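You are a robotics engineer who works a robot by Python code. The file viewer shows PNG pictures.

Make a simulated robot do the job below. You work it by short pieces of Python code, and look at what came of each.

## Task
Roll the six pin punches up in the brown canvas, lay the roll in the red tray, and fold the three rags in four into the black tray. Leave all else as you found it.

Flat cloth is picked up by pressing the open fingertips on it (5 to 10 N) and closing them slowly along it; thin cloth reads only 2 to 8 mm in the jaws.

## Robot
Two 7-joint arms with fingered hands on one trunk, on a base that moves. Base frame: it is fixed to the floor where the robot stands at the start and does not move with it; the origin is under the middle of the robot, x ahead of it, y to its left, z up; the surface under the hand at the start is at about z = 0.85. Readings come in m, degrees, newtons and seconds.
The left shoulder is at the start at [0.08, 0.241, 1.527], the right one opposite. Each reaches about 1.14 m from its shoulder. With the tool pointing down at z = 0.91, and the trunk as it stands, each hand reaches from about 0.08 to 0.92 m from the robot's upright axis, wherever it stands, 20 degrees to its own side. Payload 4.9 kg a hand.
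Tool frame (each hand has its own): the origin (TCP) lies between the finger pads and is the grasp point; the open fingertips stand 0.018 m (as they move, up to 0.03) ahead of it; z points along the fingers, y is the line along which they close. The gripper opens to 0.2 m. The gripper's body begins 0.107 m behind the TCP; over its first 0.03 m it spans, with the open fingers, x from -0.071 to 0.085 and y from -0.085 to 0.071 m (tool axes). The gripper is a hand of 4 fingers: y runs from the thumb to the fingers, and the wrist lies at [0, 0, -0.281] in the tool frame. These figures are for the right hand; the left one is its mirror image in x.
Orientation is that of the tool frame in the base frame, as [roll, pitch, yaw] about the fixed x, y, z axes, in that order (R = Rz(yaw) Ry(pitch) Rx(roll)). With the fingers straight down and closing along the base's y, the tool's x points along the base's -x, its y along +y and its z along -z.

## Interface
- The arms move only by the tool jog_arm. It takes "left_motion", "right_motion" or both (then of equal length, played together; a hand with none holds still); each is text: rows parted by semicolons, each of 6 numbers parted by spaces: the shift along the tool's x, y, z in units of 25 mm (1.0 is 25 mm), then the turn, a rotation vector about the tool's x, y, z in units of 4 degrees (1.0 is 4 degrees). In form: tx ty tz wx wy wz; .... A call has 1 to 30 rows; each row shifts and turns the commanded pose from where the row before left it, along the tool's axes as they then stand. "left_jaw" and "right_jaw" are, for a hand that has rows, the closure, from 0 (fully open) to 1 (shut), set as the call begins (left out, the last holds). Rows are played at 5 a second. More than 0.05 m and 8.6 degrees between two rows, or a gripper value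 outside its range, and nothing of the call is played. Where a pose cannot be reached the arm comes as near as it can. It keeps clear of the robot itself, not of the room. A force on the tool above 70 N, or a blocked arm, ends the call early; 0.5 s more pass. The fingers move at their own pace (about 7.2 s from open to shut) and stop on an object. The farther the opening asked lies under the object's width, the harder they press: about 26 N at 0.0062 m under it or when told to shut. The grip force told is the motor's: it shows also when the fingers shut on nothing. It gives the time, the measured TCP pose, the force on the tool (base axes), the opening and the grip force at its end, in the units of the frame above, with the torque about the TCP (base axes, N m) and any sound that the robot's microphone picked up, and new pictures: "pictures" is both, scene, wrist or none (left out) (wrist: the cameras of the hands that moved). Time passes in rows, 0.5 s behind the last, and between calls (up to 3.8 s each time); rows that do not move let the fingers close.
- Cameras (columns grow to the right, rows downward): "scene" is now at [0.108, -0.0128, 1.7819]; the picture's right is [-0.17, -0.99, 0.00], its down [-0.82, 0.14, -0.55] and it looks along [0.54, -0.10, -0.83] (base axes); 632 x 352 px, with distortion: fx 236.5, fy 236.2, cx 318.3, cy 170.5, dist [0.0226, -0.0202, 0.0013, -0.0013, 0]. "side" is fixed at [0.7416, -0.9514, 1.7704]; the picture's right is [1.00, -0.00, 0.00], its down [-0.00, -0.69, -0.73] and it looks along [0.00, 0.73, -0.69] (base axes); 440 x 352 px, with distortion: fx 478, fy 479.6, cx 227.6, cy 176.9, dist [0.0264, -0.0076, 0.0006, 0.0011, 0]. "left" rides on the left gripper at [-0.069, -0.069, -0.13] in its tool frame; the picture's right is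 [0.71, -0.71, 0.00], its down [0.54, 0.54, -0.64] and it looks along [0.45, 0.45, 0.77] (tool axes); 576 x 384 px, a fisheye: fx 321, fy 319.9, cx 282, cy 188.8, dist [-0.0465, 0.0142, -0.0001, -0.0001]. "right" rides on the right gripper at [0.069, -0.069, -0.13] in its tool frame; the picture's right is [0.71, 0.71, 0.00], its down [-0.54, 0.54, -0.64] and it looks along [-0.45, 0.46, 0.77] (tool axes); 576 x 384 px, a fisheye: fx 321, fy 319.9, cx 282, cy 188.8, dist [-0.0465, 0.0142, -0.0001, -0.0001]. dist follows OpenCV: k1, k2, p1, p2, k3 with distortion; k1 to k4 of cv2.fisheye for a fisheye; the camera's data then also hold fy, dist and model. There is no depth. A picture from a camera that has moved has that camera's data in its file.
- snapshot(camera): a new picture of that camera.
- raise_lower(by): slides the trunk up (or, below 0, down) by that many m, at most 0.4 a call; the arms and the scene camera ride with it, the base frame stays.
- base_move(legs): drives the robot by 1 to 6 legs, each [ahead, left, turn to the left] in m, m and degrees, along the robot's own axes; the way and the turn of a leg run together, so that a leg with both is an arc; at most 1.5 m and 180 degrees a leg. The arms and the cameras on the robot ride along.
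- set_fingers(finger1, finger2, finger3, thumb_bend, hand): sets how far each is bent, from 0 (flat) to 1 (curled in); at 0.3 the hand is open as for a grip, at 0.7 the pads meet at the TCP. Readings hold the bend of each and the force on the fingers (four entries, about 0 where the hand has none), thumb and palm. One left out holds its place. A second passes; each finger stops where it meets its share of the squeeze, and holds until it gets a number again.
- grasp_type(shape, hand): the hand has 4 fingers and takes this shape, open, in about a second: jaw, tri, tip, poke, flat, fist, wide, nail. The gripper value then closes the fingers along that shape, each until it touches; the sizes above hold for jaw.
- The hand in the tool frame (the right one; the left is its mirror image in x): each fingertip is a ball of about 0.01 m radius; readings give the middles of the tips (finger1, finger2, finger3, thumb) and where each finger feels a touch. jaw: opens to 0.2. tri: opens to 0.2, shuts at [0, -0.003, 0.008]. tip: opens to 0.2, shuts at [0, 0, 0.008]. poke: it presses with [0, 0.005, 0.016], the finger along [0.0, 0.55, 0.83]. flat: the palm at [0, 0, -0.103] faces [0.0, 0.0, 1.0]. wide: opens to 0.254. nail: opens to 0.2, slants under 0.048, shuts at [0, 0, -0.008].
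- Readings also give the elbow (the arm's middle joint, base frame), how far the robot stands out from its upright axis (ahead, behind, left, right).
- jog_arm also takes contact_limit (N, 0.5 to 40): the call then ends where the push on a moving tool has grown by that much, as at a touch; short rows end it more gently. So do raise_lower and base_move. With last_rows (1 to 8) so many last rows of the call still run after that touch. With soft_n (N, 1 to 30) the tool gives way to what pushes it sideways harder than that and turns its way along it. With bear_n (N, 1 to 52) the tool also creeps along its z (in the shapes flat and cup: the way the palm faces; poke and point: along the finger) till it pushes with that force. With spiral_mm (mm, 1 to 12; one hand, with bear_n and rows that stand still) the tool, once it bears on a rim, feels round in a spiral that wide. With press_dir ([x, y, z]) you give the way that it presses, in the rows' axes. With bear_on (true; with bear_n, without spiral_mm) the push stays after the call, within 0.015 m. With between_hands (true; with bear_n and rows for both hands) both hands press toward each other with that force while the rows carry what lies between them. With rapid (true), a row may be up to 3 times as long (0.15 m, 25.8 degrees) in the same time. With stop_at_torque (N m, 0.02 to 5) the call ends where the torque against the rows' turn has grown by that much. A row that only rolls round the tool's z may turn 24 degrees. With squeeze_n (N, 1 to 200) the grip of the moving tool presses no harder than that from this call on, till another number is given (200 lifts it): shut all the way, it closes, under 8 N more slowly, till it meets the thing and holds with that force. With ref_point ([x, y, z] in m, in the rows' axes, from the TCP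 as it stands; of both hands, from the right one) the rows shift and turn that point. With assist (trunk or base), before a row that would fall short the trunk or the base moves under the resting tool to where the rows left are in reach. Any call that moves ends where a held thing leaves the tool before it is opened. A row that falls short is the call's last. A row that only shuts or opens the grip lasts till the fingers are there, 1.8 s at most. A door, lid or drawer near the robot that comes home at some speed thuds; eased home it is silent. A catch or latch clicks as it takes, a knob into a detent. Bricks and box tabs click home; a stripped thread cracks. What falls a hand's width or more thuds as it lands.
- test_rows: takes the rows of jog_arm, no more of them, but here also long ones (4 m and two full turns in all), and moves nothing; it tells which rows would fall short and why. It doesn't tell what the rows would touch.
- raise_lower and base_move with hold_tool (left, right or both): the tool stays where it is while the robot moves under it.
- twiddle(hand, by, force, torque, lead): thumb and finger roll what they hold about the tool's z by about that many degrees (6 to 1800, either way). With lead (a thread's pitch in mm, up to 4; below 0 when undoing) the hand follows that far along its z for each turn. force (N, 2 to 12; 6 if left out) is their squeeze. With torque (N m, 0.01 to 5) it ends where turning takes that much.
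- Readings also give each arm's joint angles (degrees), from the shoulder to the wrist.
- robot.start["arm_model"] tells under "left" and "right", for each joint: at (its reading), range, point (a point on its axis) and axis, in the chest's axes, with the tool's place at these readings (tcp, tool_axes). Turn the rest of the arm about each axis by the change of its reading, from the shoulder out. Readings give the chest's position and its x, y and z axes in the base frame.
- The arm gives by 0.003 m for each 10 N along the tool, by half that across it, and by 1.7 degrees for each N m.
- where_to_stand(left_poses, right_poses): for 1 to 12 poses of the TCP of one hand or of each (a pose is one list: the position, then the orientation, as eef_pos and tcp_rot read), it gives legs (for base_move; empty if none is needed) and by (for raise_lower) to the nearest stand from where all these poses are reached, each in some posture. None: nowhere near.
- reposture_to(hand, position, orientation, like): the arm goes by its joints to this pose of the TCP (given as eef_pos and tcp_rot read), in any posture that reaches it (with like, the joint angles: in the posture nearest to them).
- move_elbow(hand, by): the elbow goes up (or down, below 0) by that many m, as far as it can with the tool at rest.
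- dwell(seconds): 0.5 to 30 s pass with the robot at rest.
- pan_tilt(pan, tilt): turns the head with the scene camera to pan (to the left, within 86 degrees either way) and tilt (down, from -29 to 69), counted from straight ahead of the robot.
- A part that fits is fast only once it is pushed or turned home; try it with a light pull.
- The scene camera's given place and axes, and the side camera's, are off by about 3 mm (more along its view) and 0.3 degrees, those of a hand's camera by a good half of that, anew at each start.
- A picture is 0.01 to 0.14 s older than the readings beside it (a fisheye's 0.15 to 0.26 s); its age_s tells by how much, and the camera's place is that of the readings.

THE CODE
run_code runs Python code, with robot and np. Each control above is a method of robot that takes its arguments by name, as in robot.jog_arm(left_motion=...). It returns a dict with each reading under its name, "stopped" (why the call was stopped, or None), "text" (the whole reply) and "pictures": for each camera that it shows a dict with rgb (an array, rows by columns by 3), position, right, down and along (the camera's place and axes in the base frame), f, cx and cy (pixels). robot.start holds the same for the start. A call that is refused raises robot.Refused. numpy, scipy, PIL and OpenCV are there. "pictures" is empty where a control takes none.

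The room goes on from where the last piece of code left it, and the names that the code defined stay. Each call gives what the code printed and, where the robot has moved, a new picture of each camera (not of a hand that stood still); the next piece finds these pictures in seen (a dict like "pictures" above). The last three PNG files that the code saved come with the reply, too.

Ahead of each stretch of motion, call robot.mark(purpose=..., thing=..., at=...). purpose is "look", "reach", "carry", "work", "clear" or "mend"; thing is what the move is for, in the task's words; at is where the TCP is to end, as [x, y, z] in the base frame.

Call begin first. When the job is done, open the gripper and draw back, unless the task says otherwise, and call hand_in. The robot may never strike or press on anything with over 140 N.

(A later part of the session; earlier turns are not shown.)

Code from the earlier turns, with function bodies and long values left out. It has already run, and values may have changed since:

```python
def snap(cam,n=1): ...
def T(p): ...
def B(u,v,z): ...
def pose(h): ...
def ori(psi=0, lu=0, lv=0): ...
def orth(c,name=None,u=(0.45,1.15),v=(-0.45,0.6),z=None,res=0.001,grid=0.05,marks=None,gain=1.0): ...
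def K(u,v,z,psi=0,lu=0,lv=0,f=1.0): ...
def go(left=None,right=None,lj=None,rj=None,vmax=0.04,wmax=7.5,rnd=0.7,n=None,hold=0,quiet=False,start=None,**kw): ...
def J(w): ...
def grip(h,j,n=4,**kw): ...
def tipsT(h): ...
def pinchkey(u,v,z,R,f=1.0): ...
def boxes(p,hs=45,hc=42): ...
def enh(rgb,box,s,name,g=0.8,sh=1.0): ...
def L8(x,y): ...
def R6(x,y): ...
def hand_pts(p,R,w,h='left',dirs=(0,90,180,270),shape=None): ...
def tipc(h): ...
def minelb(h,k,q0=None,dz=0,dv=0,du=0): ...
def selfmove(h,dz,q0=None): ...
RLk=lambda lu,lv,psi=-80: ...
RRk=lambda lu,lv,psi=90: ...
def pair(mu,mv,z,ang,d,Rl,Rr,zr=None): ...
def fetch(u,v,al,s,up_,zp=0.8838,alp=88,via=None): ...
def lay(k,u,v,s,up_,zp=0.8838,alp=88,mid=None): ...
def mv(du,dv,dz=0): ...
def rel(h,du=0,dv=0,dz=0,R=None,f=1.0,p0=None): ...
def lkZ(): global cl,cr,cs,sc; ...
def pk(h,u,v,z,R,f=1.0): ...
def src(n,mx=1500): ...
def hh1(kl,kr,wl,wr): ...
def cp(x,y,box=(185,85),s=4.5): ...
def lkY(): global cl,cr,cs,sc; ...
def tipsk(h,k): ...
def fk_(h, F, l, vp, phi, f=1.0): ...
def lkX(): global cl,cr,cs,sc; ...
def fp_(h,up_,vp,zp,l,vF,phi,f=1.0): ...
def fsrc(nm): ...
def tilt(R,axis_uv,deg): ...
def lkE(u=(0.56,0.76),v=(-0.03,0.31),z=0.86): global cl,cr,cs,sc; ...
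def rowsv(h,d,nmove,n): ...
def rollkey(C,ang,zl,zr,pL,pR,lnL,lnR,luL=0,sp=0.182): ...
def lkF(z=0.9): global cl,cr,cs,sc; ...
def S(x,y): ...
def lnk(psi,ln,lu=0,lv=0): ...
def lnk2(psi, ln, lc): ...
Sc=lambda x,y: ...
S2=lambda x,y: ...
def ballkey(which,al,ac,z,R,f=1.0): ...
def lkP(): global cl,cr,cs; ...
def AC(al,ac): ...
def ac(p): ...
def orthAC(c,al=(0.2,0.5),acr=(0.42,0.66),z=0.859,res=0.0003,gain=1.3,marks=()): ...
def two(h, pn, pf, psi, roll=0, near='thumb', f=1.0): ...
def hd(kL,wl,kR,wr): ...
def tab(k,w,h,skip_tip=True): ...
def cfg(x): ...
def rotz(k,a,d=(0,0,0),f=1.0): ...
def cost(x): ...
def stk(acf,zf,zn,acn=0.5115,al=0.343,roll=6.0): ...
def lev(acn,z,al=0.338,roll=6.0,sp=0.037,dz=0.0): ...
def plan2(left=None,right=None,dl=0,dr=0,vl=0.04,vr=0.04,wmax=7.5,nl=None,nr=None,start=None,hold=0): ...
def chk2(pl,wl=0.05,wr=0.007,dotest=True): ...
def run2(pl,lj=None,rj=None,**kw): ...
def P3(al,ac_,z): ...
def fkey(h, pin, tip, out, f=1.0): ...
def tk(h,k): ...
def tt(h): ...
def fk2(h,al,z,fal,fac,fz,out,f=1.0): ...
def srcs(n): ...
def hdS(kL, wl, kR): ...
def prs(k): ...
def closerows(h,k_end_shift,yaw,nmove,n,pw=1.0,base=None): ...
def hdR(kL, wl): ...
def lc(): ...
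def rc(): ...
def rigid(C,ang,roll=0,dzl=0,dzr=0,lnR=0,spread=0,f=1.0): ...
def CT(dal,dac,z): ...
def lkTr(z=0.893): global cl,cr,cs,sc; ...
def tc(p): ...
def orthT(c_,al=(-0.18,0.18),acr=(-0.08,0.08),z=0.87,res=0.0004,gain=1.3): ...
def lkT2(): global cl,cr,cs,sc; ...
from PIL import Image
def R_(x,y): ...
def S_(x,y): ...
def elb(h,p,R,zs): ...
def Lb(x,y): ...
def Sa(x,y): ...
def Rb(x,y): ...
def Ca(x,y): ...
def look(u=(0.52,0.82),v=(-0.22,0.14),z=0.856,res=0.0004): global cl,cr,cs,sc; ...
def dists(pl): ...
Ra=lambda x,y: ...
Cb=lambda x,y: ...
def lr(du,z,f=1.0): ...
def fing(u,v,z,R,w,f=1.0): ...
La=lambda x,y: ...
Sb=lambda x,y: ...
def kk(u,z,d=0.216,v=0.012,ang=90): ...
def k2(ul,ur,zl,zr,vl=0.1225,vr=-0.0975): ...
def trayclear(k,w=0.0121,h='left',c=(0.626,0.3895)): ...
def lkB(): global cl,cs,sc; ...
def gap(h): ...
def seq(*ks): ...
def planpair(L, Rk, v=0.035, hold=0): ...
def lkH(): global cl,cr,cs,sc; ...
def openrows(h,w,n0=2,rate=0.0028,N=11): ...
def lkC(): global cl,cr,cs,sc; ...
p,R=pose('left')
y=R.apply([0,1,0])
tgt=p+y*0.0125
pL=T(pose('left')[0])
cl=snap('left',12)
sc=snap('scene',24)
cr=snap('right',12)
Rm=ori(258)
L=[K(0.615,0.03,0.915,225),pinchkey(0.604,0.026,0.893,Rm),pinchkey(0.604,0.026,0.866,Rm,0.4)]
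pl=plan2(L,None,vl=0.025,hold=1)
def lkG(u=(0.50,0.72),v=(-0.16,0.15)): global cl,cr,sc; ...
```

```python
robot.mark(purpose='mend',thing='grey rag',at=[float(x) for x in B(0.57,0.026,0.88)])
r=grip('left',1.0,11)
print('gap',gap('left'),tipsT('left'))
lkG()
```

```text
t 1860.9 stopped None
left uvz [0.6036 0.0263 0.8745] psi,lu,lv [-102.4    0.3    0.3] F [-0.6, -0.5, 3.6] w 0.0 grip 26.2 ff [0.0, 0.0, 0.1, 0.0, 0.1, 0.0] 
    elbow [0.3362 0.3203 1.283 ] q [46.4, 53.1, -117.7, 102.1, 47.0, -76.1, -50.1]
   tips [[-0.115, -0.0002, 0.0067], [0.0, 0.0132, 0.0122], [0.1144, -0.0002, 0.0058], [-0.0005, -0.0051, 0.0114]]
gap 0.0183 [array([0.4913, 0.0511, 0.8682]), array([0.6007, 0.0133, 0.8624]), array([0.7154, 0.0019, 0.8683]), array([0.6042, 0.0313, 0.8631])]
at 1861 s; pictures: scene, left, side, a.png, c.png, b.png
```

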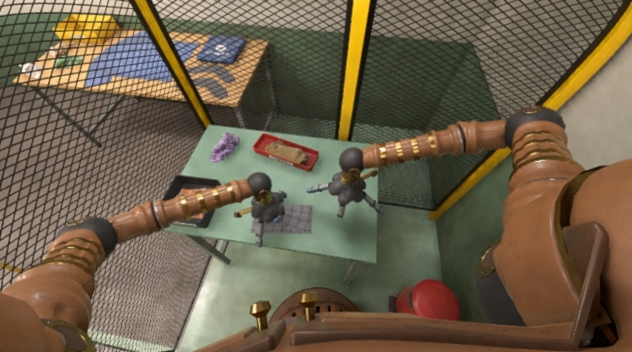

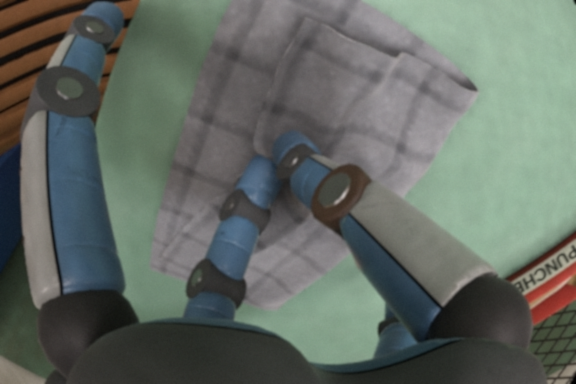

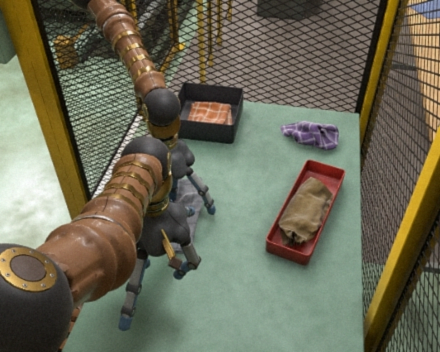

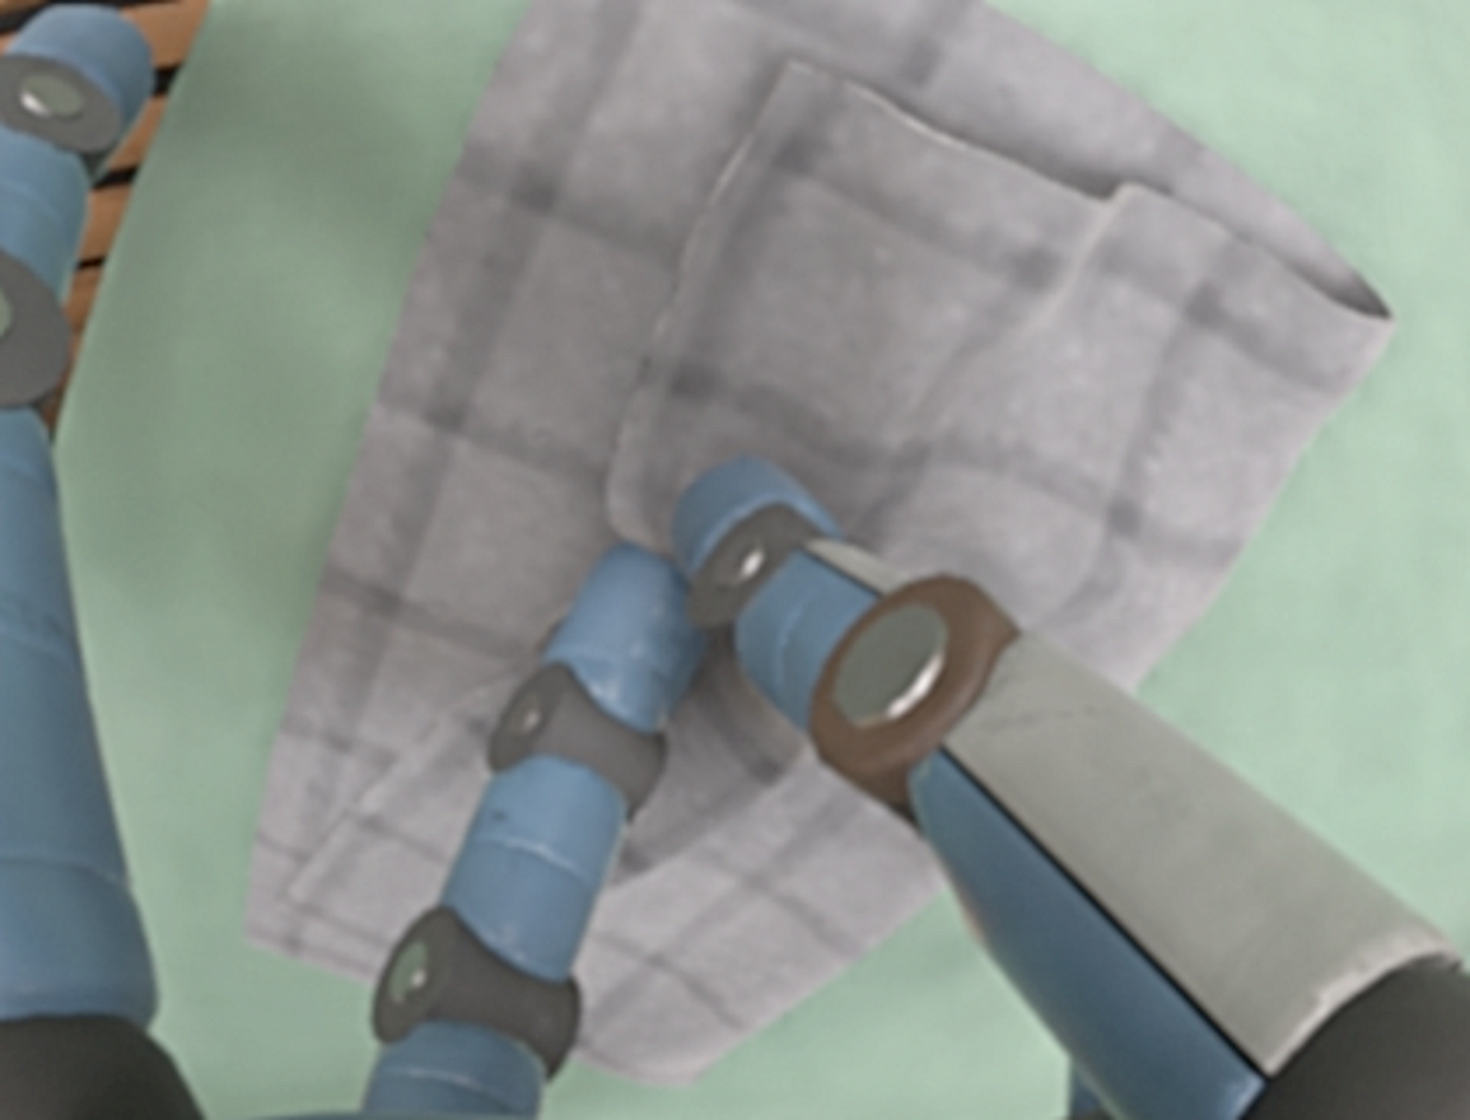

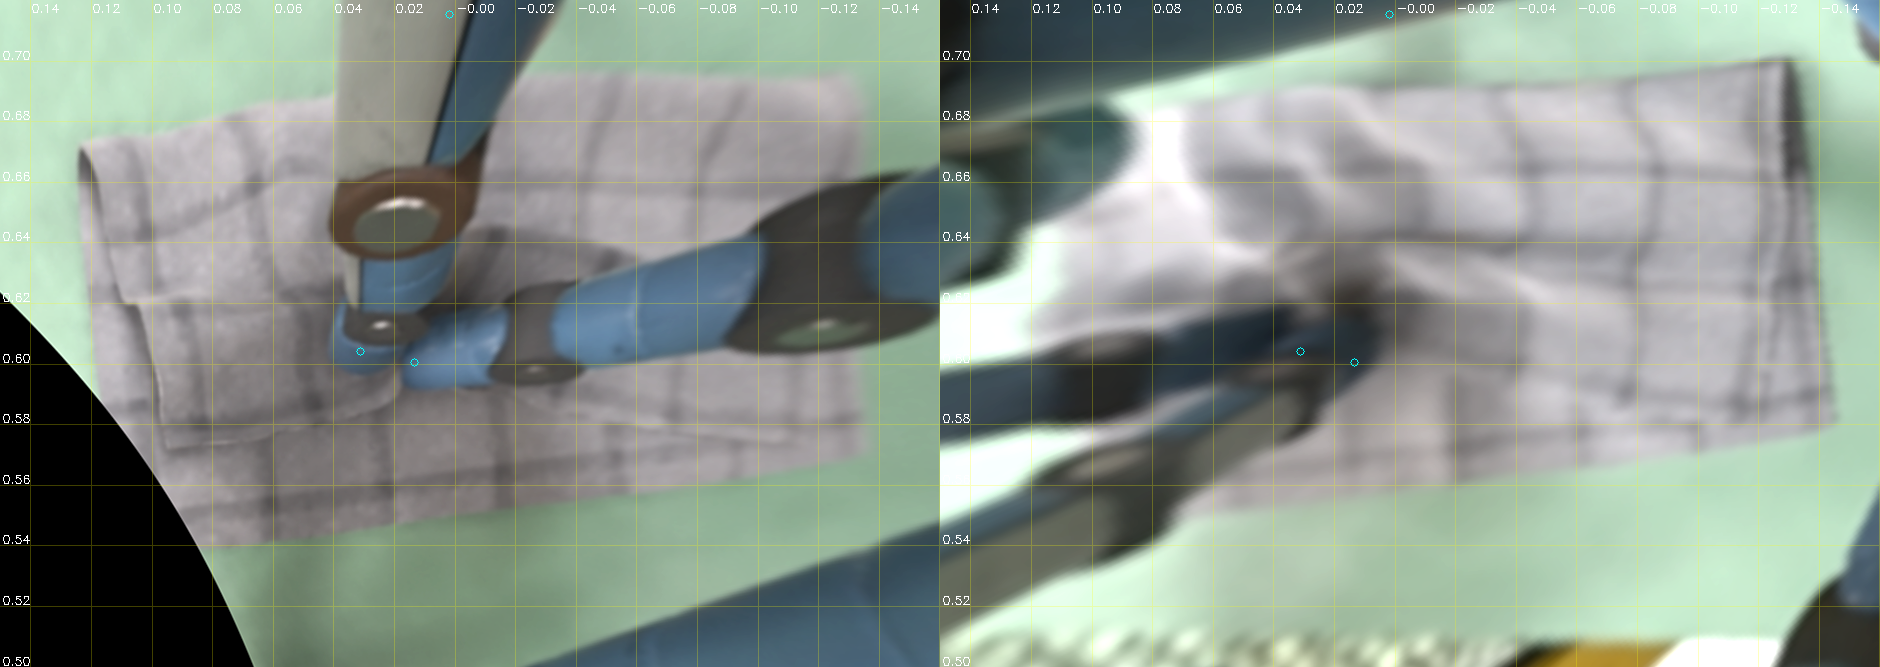

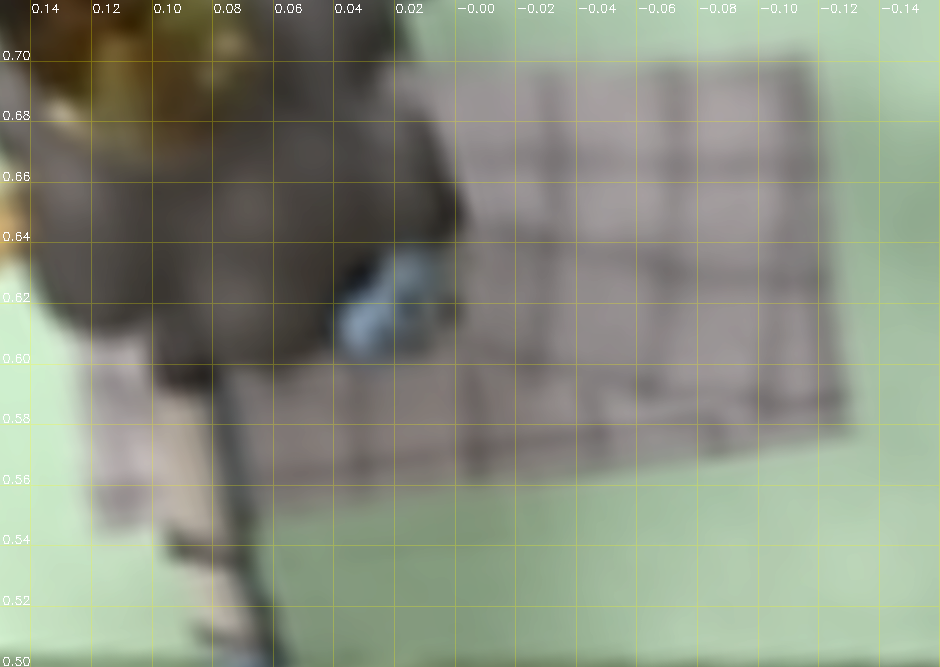

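```python
Rm=pose('left')[1]
L=[pk('left',0.600,0.023,0.870,Rm),pk('left',0.567,0.021,0.868,Rm)]
robot.mark(purpose='mend',thing='grey rag',at=[float(x) for x in L[-1][0]])
r=go(left=L,vmax=0.003,hold=1)
print('gap',gap('left'),tipsT('left'))
lkG()
```

```text
t 1864.4 stopped None
left uvz [0.5686 0.0243 0.8782] psi,lu,lv [-102.5    0.3    0.2] F [0.0, -1.9, 0.6] w 0.0 grip 25.9 ff [0.0, 0.0, 0.0, 0.1, 0.1, 0.0] 
    elbow [0.3158 0.3318 1.282 ] q [50.2, 53.4, -121.6, 107.2, 44.7, -76.9, -47.4]
    err left [ 0.0005 -0.0007 -0.0016] 0.1 rows 17
    ["left joints allow a turn about the tool's z of: [150.0, -260.0]", 'stops so far: 1']
gap 0.0183 [array([0.4564, 0.0493, 0.8719]), array([0.5657, 0.0113, 0.8661]), array([ 0.6803, -0.0003,  0.872 ]), array([0.5692, 0.0293, 0.8668])]
at 1864 s; pictures: scene, left, side, a.png, c.png, b.png
```

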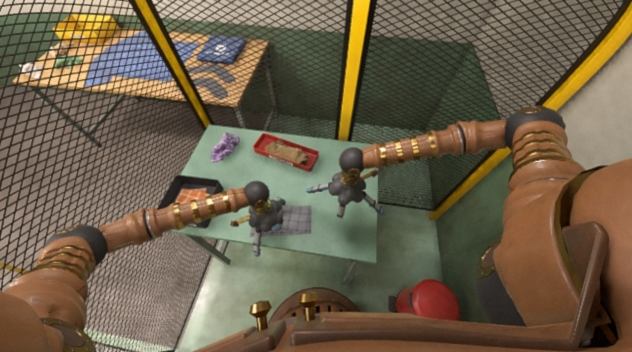

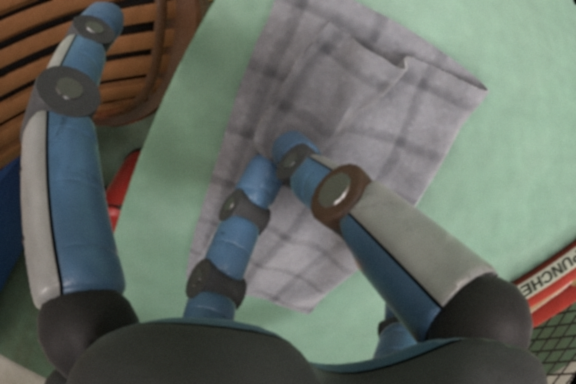

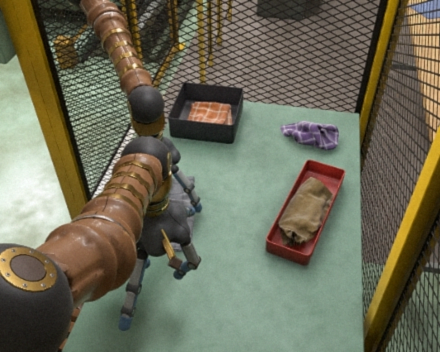

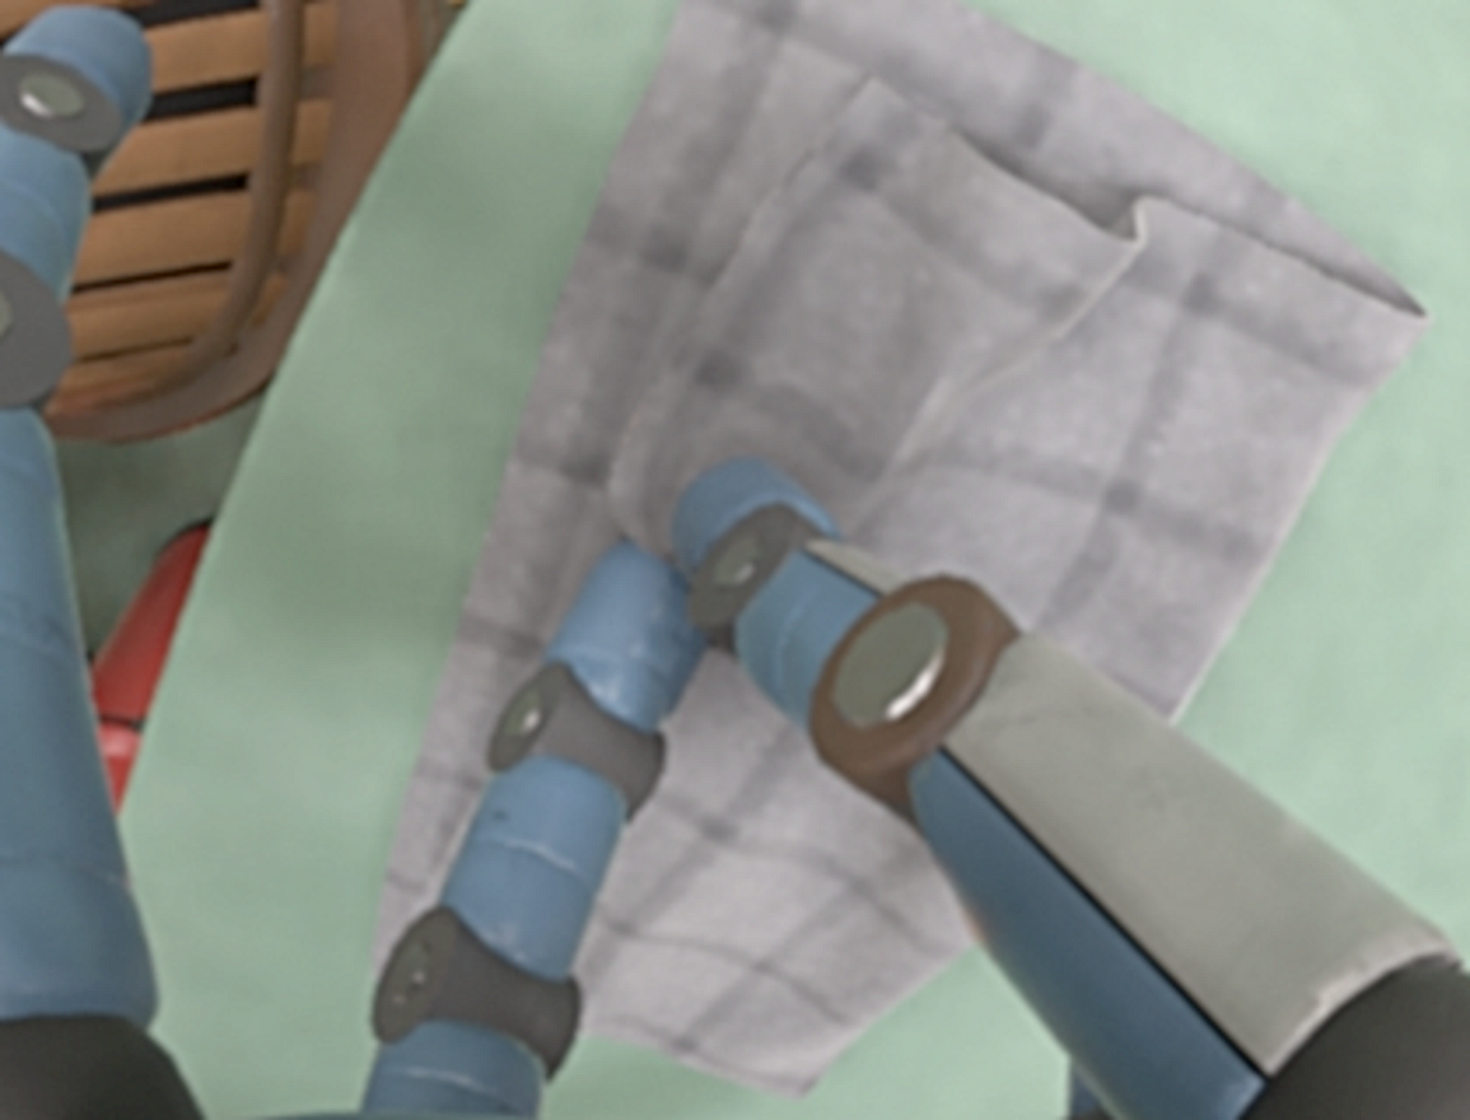

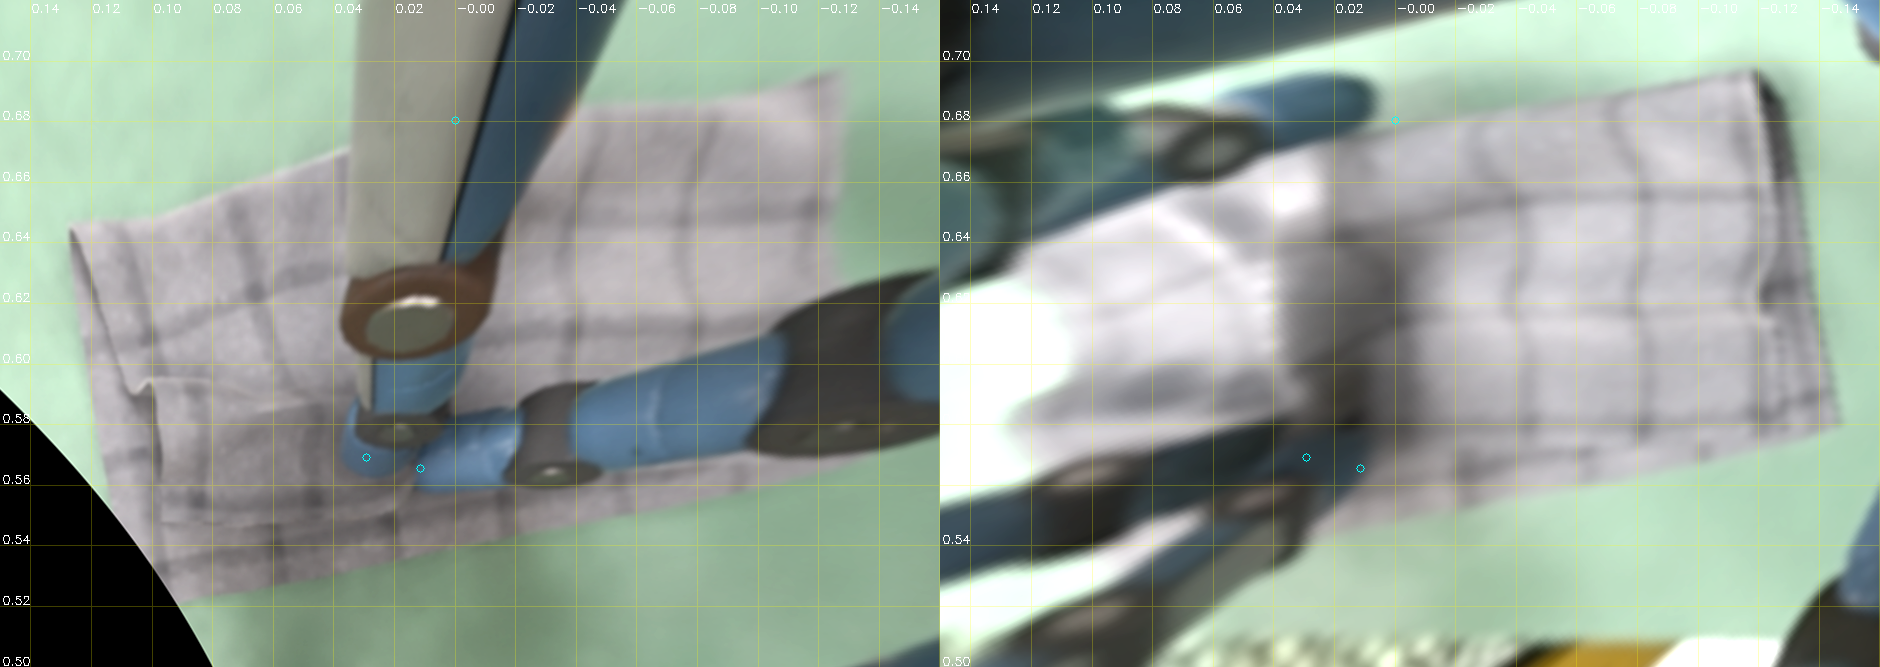

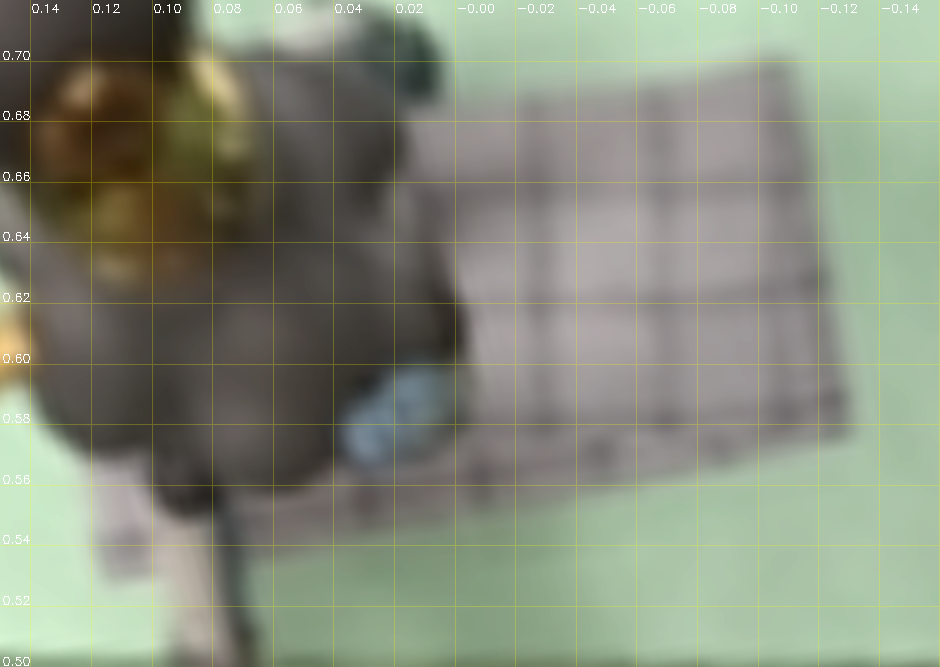

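```python
lkG()
print(tipsT('left'))
```

```text
[array([0.4564, 0.0493, 0.8719]), array([0.5657, 0.0113, 0.8661]), array([ 0.6803, -0.0003,  0.872 ]), array([0.5692, 0.0293, 0.8668])]
at 1864 s; pictures: a.png, c.png, b.png
```

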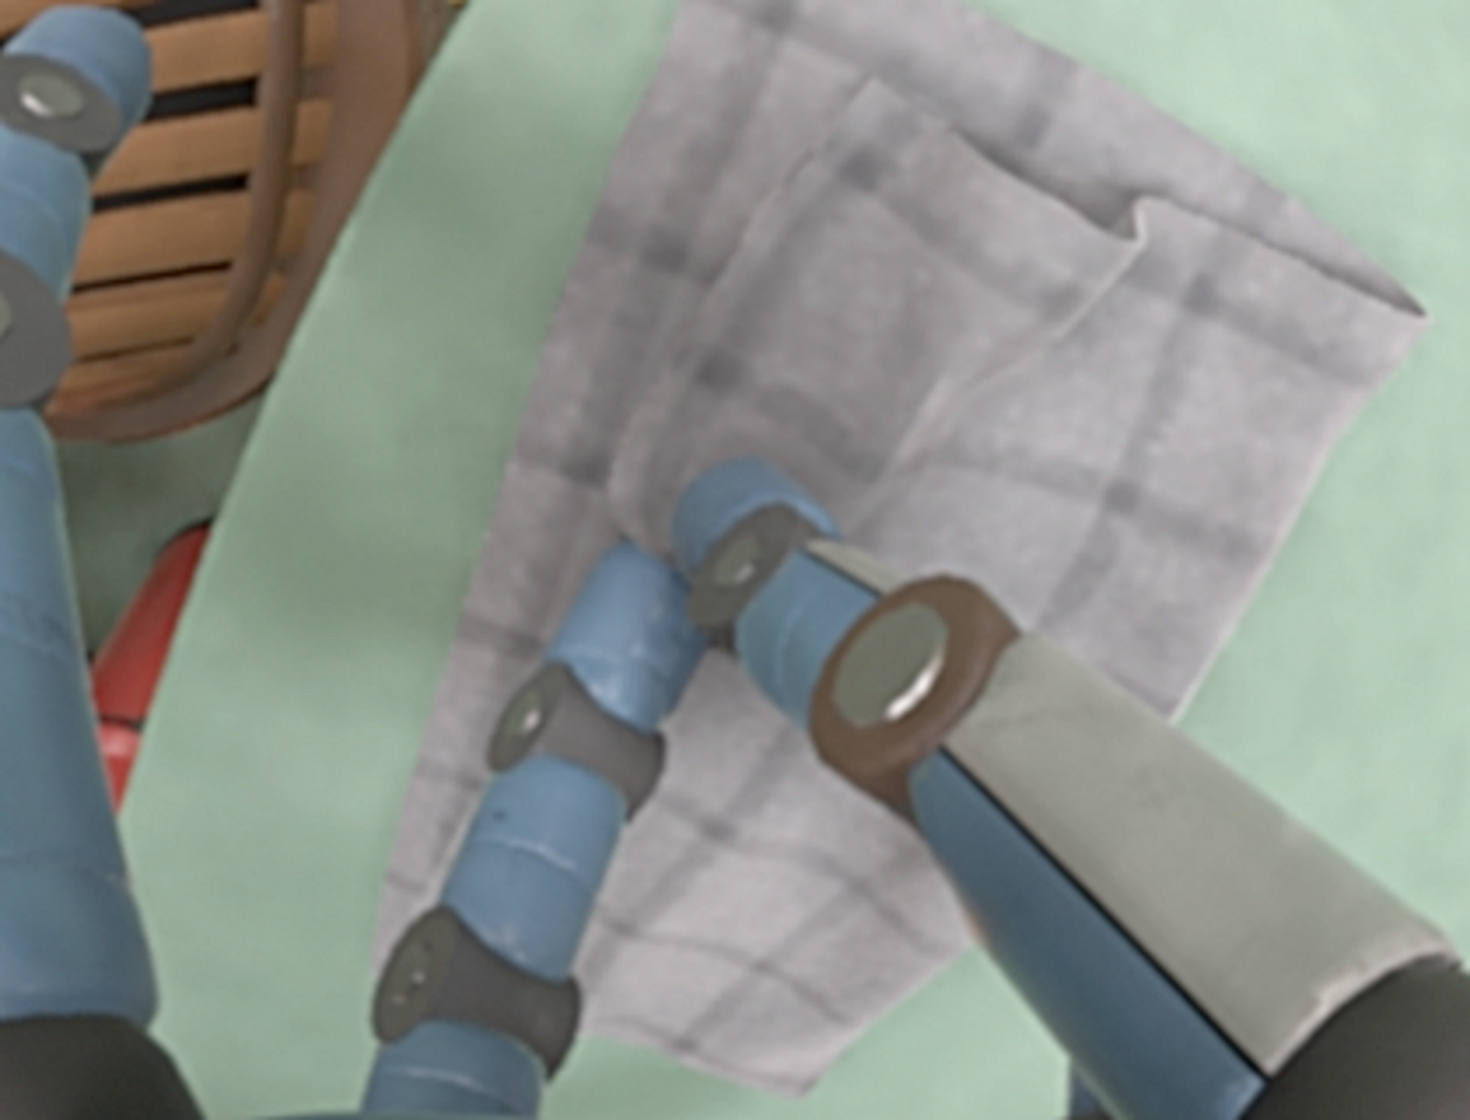

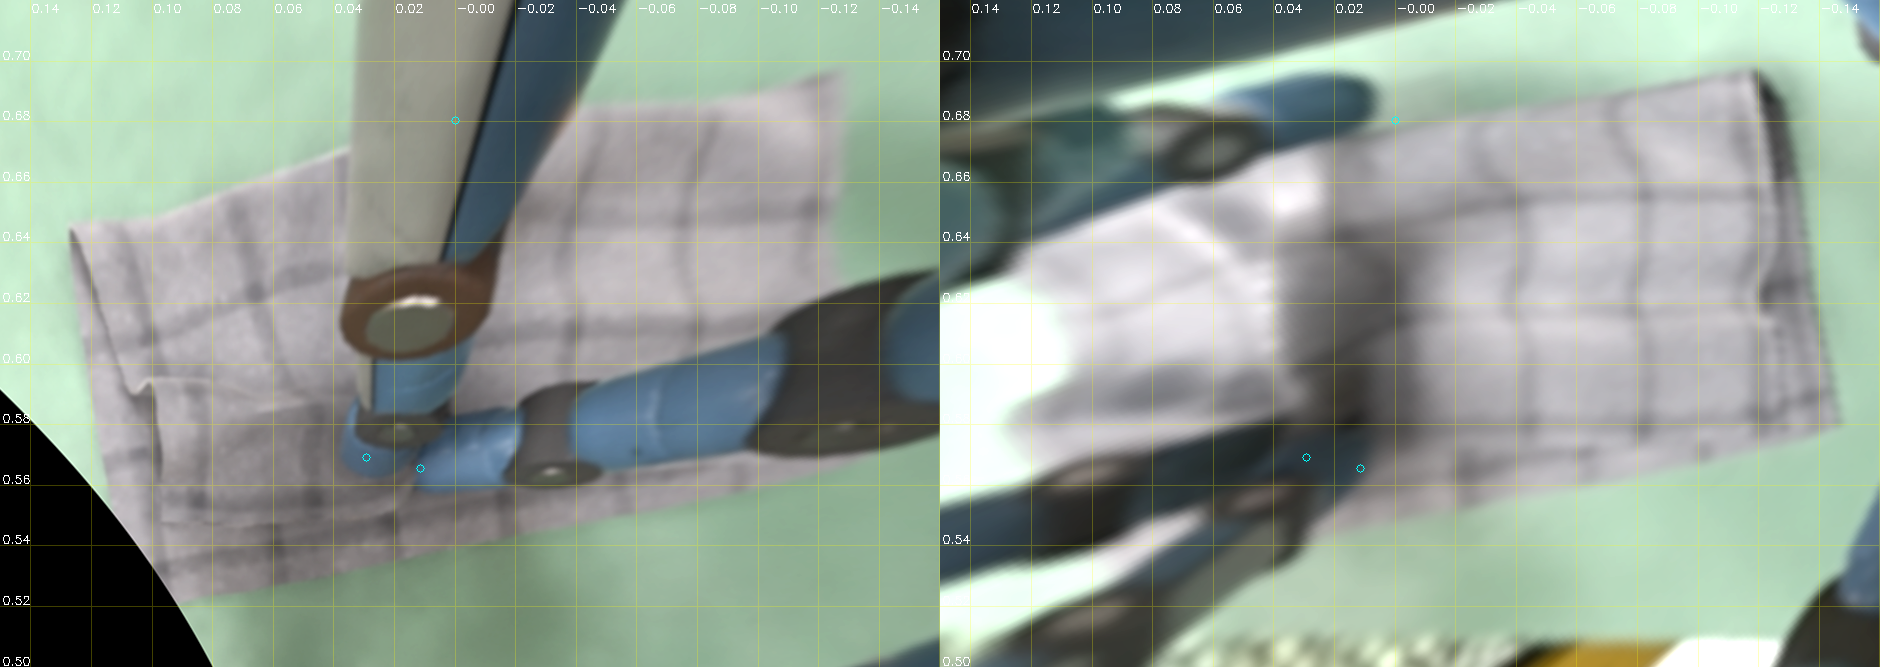

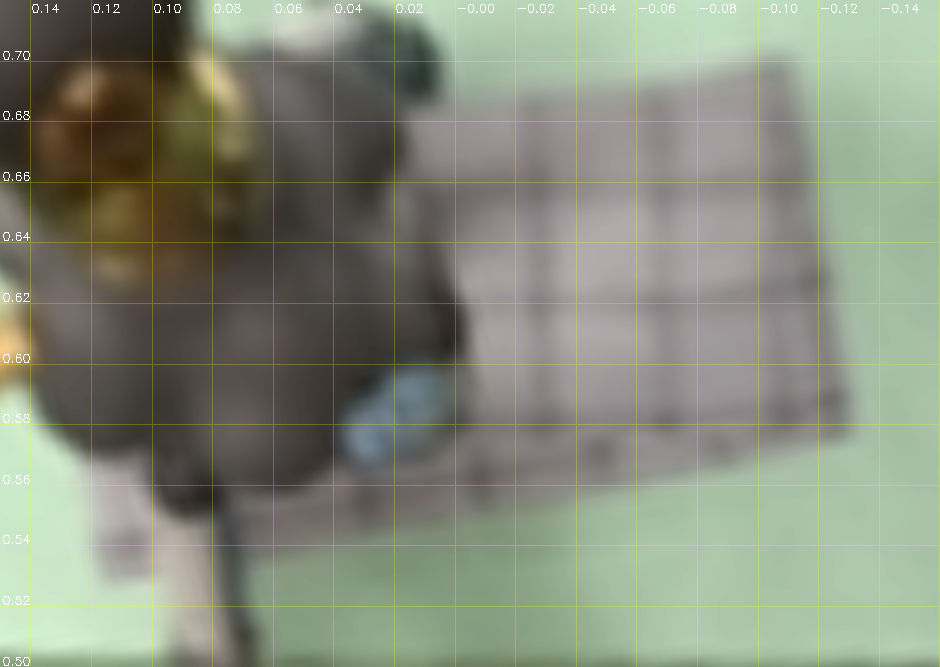

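```python
robot.mark(purpose='work',thing='grey rag',at=list(B(0.5686,0.024,0.872)))
r=grip('left',J(0.032),8,bear_n=3)
print(tipsT('left'))
lkG()
```

```text
t 1866.9 stopped None
left uvz [0.568  0.0248 0.8725] psi,lu,lv [-102.4    0.3    0.3] F [-0.6, -2.0, 0.6] w 0.032 grip 0.1 ff [0.0, 0.1, 0.1, 0.0, 0.0, 0.0] 
    elbow [0.315  0.3306 1.281 ] q [50.2, 53.1, -121.9, 106.5, 44.5, -76.4, -47.6]
   tips [[-0.1441, 0.0005, -0.0122], [-0.0001, 0.0261, 0.0082], [0.1462, 0.0003, -0.0129], [0.0005, -0.0262, 0.0084]]
[array([0.4272, 0.0553, 0.8852]), array([ 0.5623, -0.0007,  0.8644]), array([ 0.7108, -0.0069,  0.8849]), array([0.5741, 0.0502, 0.864 ])]
at 1867 s; pictures: scene, left, side, a.png, c.png, b.png
```

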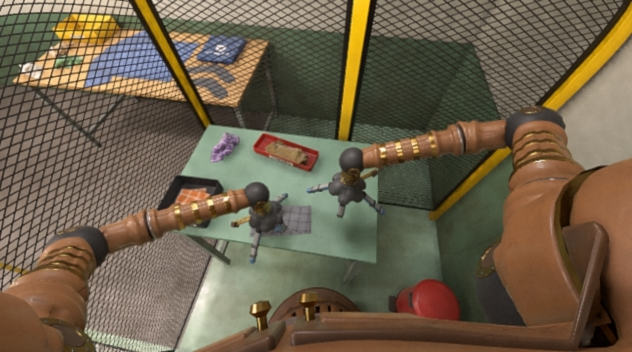

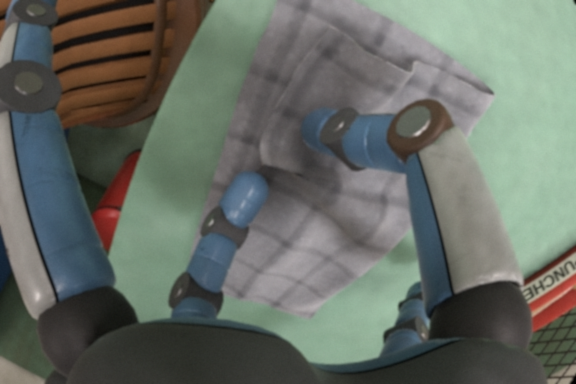

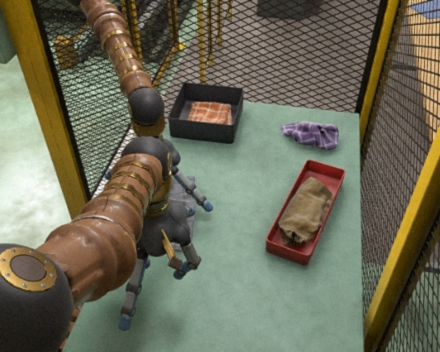

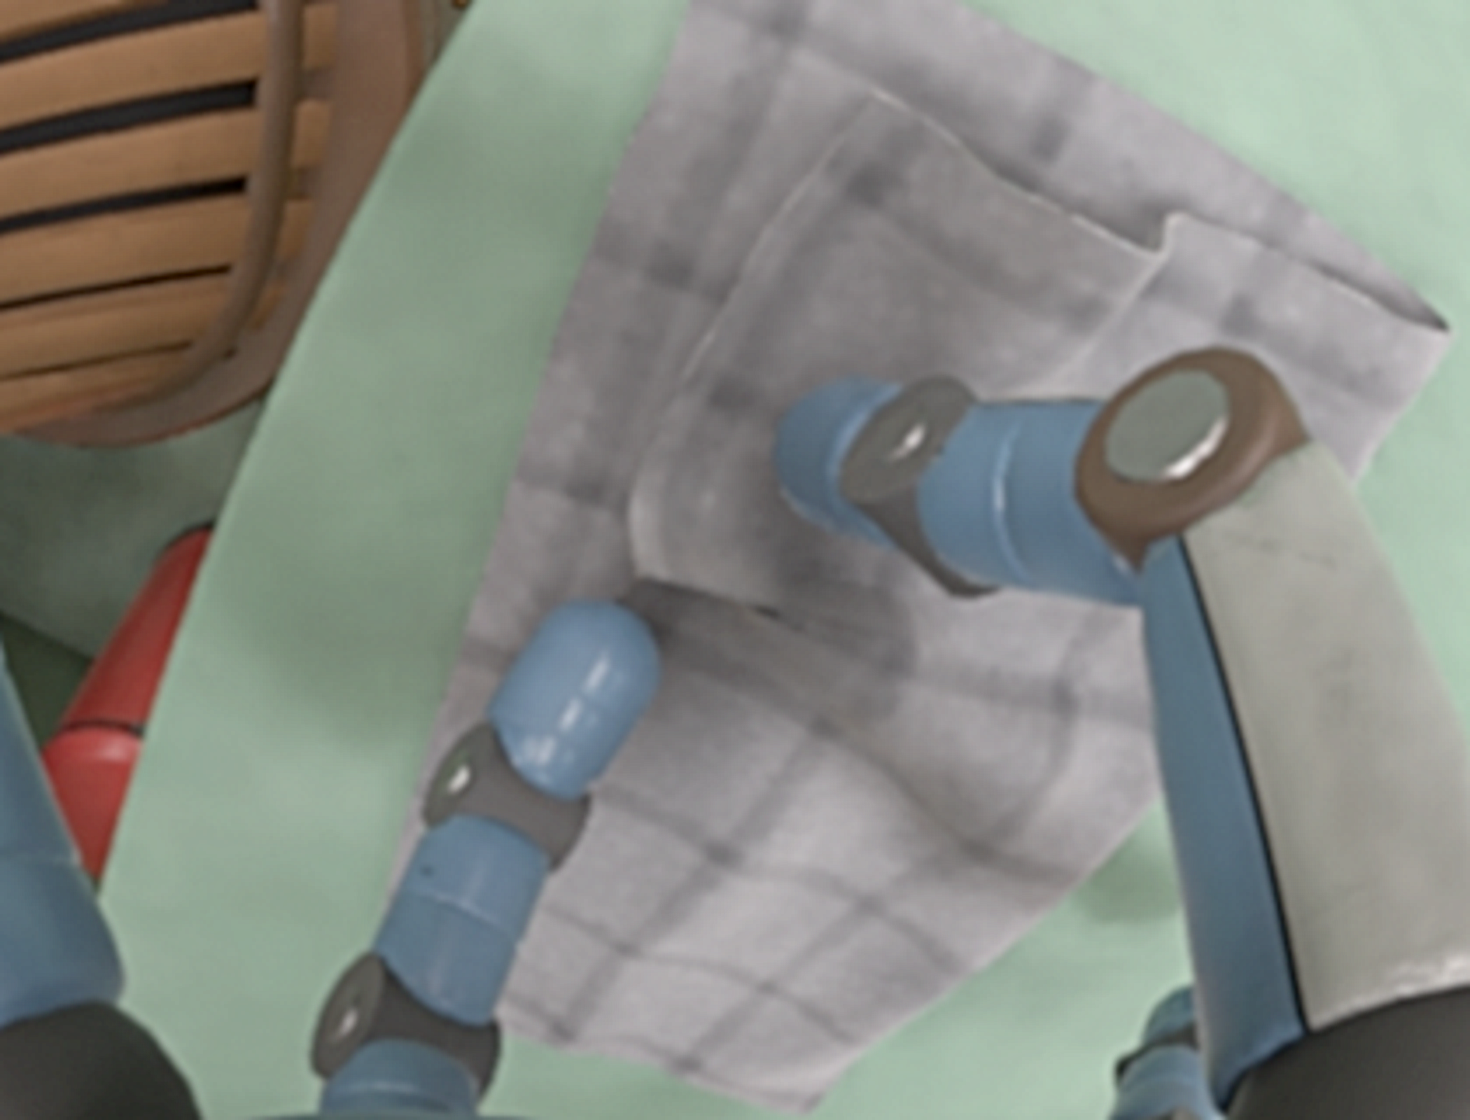

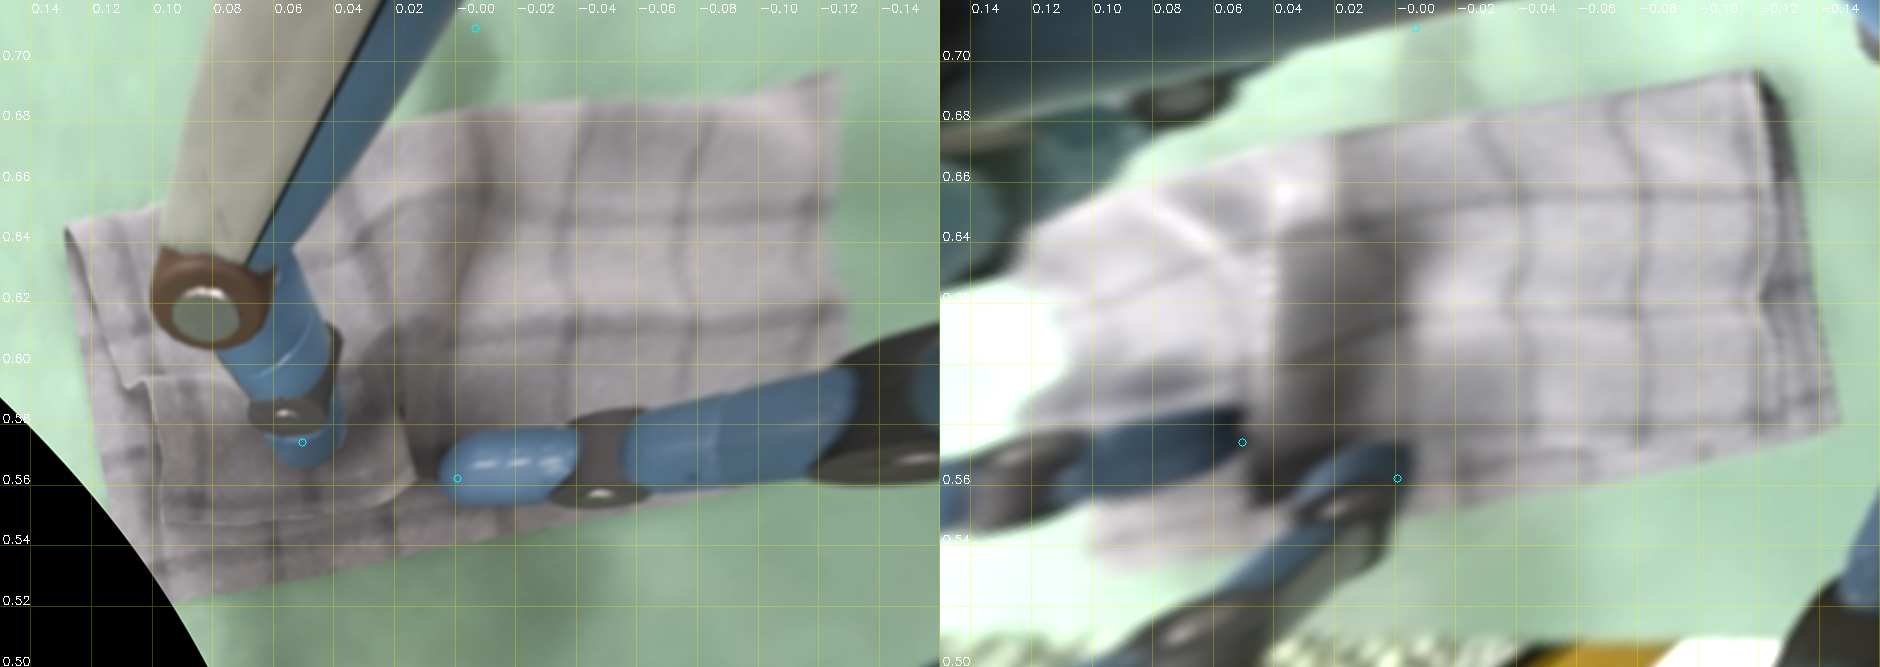

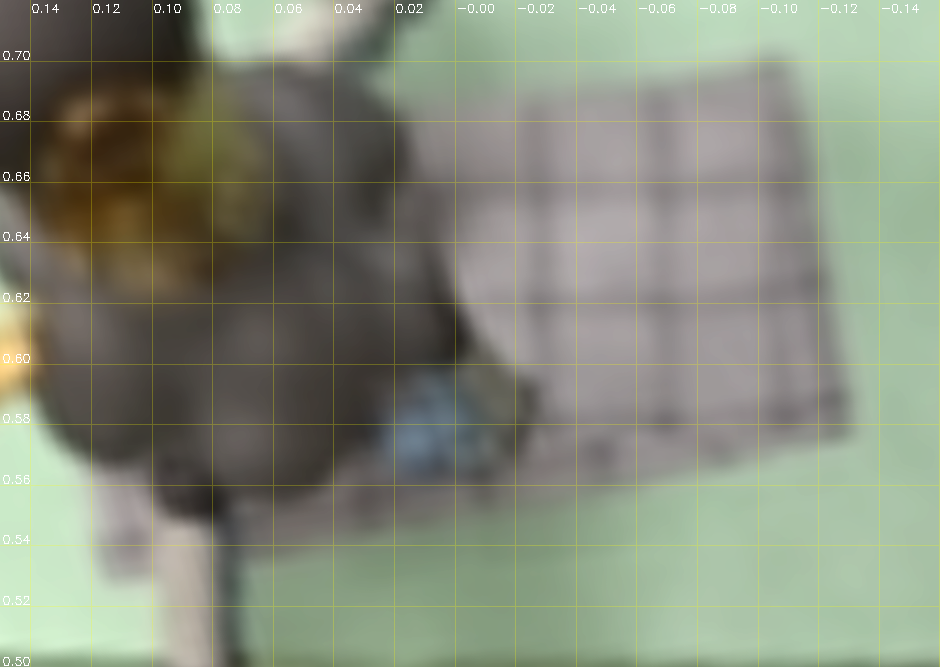

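```python
p,R=pose('left')
t=T(p)
r=go(left=[(B(t[0],t[1],0.8700),R,1)],n=2,hold=2,bear_n=3.5)
print(tipsT('left'))
p,R=pose('left');t=T(p)
r=go(left=[(B(t[0]+0.000,t[1]+0.005,t[2]),R,1)],n=6,hold=2,lj=J(0.064),bear_n=3.5)
print(tipsT('left'))
lkG()
```

```text
t 1868.1 stopped None
left uvz [0.5683 0.0243 0.8706] psi,lu,lv [-102.5    0.2    0.2] F [-1.7, -0.5, 3.2] w 0.0323 grip 0.2 ff [0.1, 0.0, 0.0, 0.0, 0.0, 0.1] 
    elbow [0.3151 0.3297 1.28  ] q [50.0, 53.0, -121.9, 106.3, 44.3, -76.3, -47.6]
    err left [ 0.0003 -0.0005  0.0006] 0.14 rows 4
    ["left joints allow a turn about the tool's z of: [150.0, -260.0]", 'stops so far: 1']
[array([0.4276, 0.055 , 0.8833]), array([ 0.5621, -0.0006,  0.8618]), array([ 0.711 , -0.0076,  0.883 ]), array([0.5744, 0.0498, 0.8621])]
t 1871.6 stopped None
left uvz [0.569  0.0289 0.8717] psi,lu,lv [-102.4    0.3    0.5] F [0.2, -1.7, 3.2] w 0.0624 grip 0.0 ff [0.0, 0.0, 0.1, 0.0, 0.0, 0.0] 
    elbow [0.3125 0.3332 1.282 ] q [50.6, 53.3, -121.9, 106.3, 44.9, -75.8, -48.3]
    err left [ 0.0007 -0.0004  0.0011] 0.41 rows 8
    ["left joints allow a turn about the tool's z of: [150.0, -260.0]", 'stops so far: 1']
[array([0.4264, 0.0598, 0.8851]), array([ 0.5595, -0.014 ,  0.8627]), array([ 0.7118, -0.0027,  0.8841]), array([0.5776, 0.0701, 0.8619])]
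at 1872 s; pictures: scene, left, side, a.png, c.png, b.png
```

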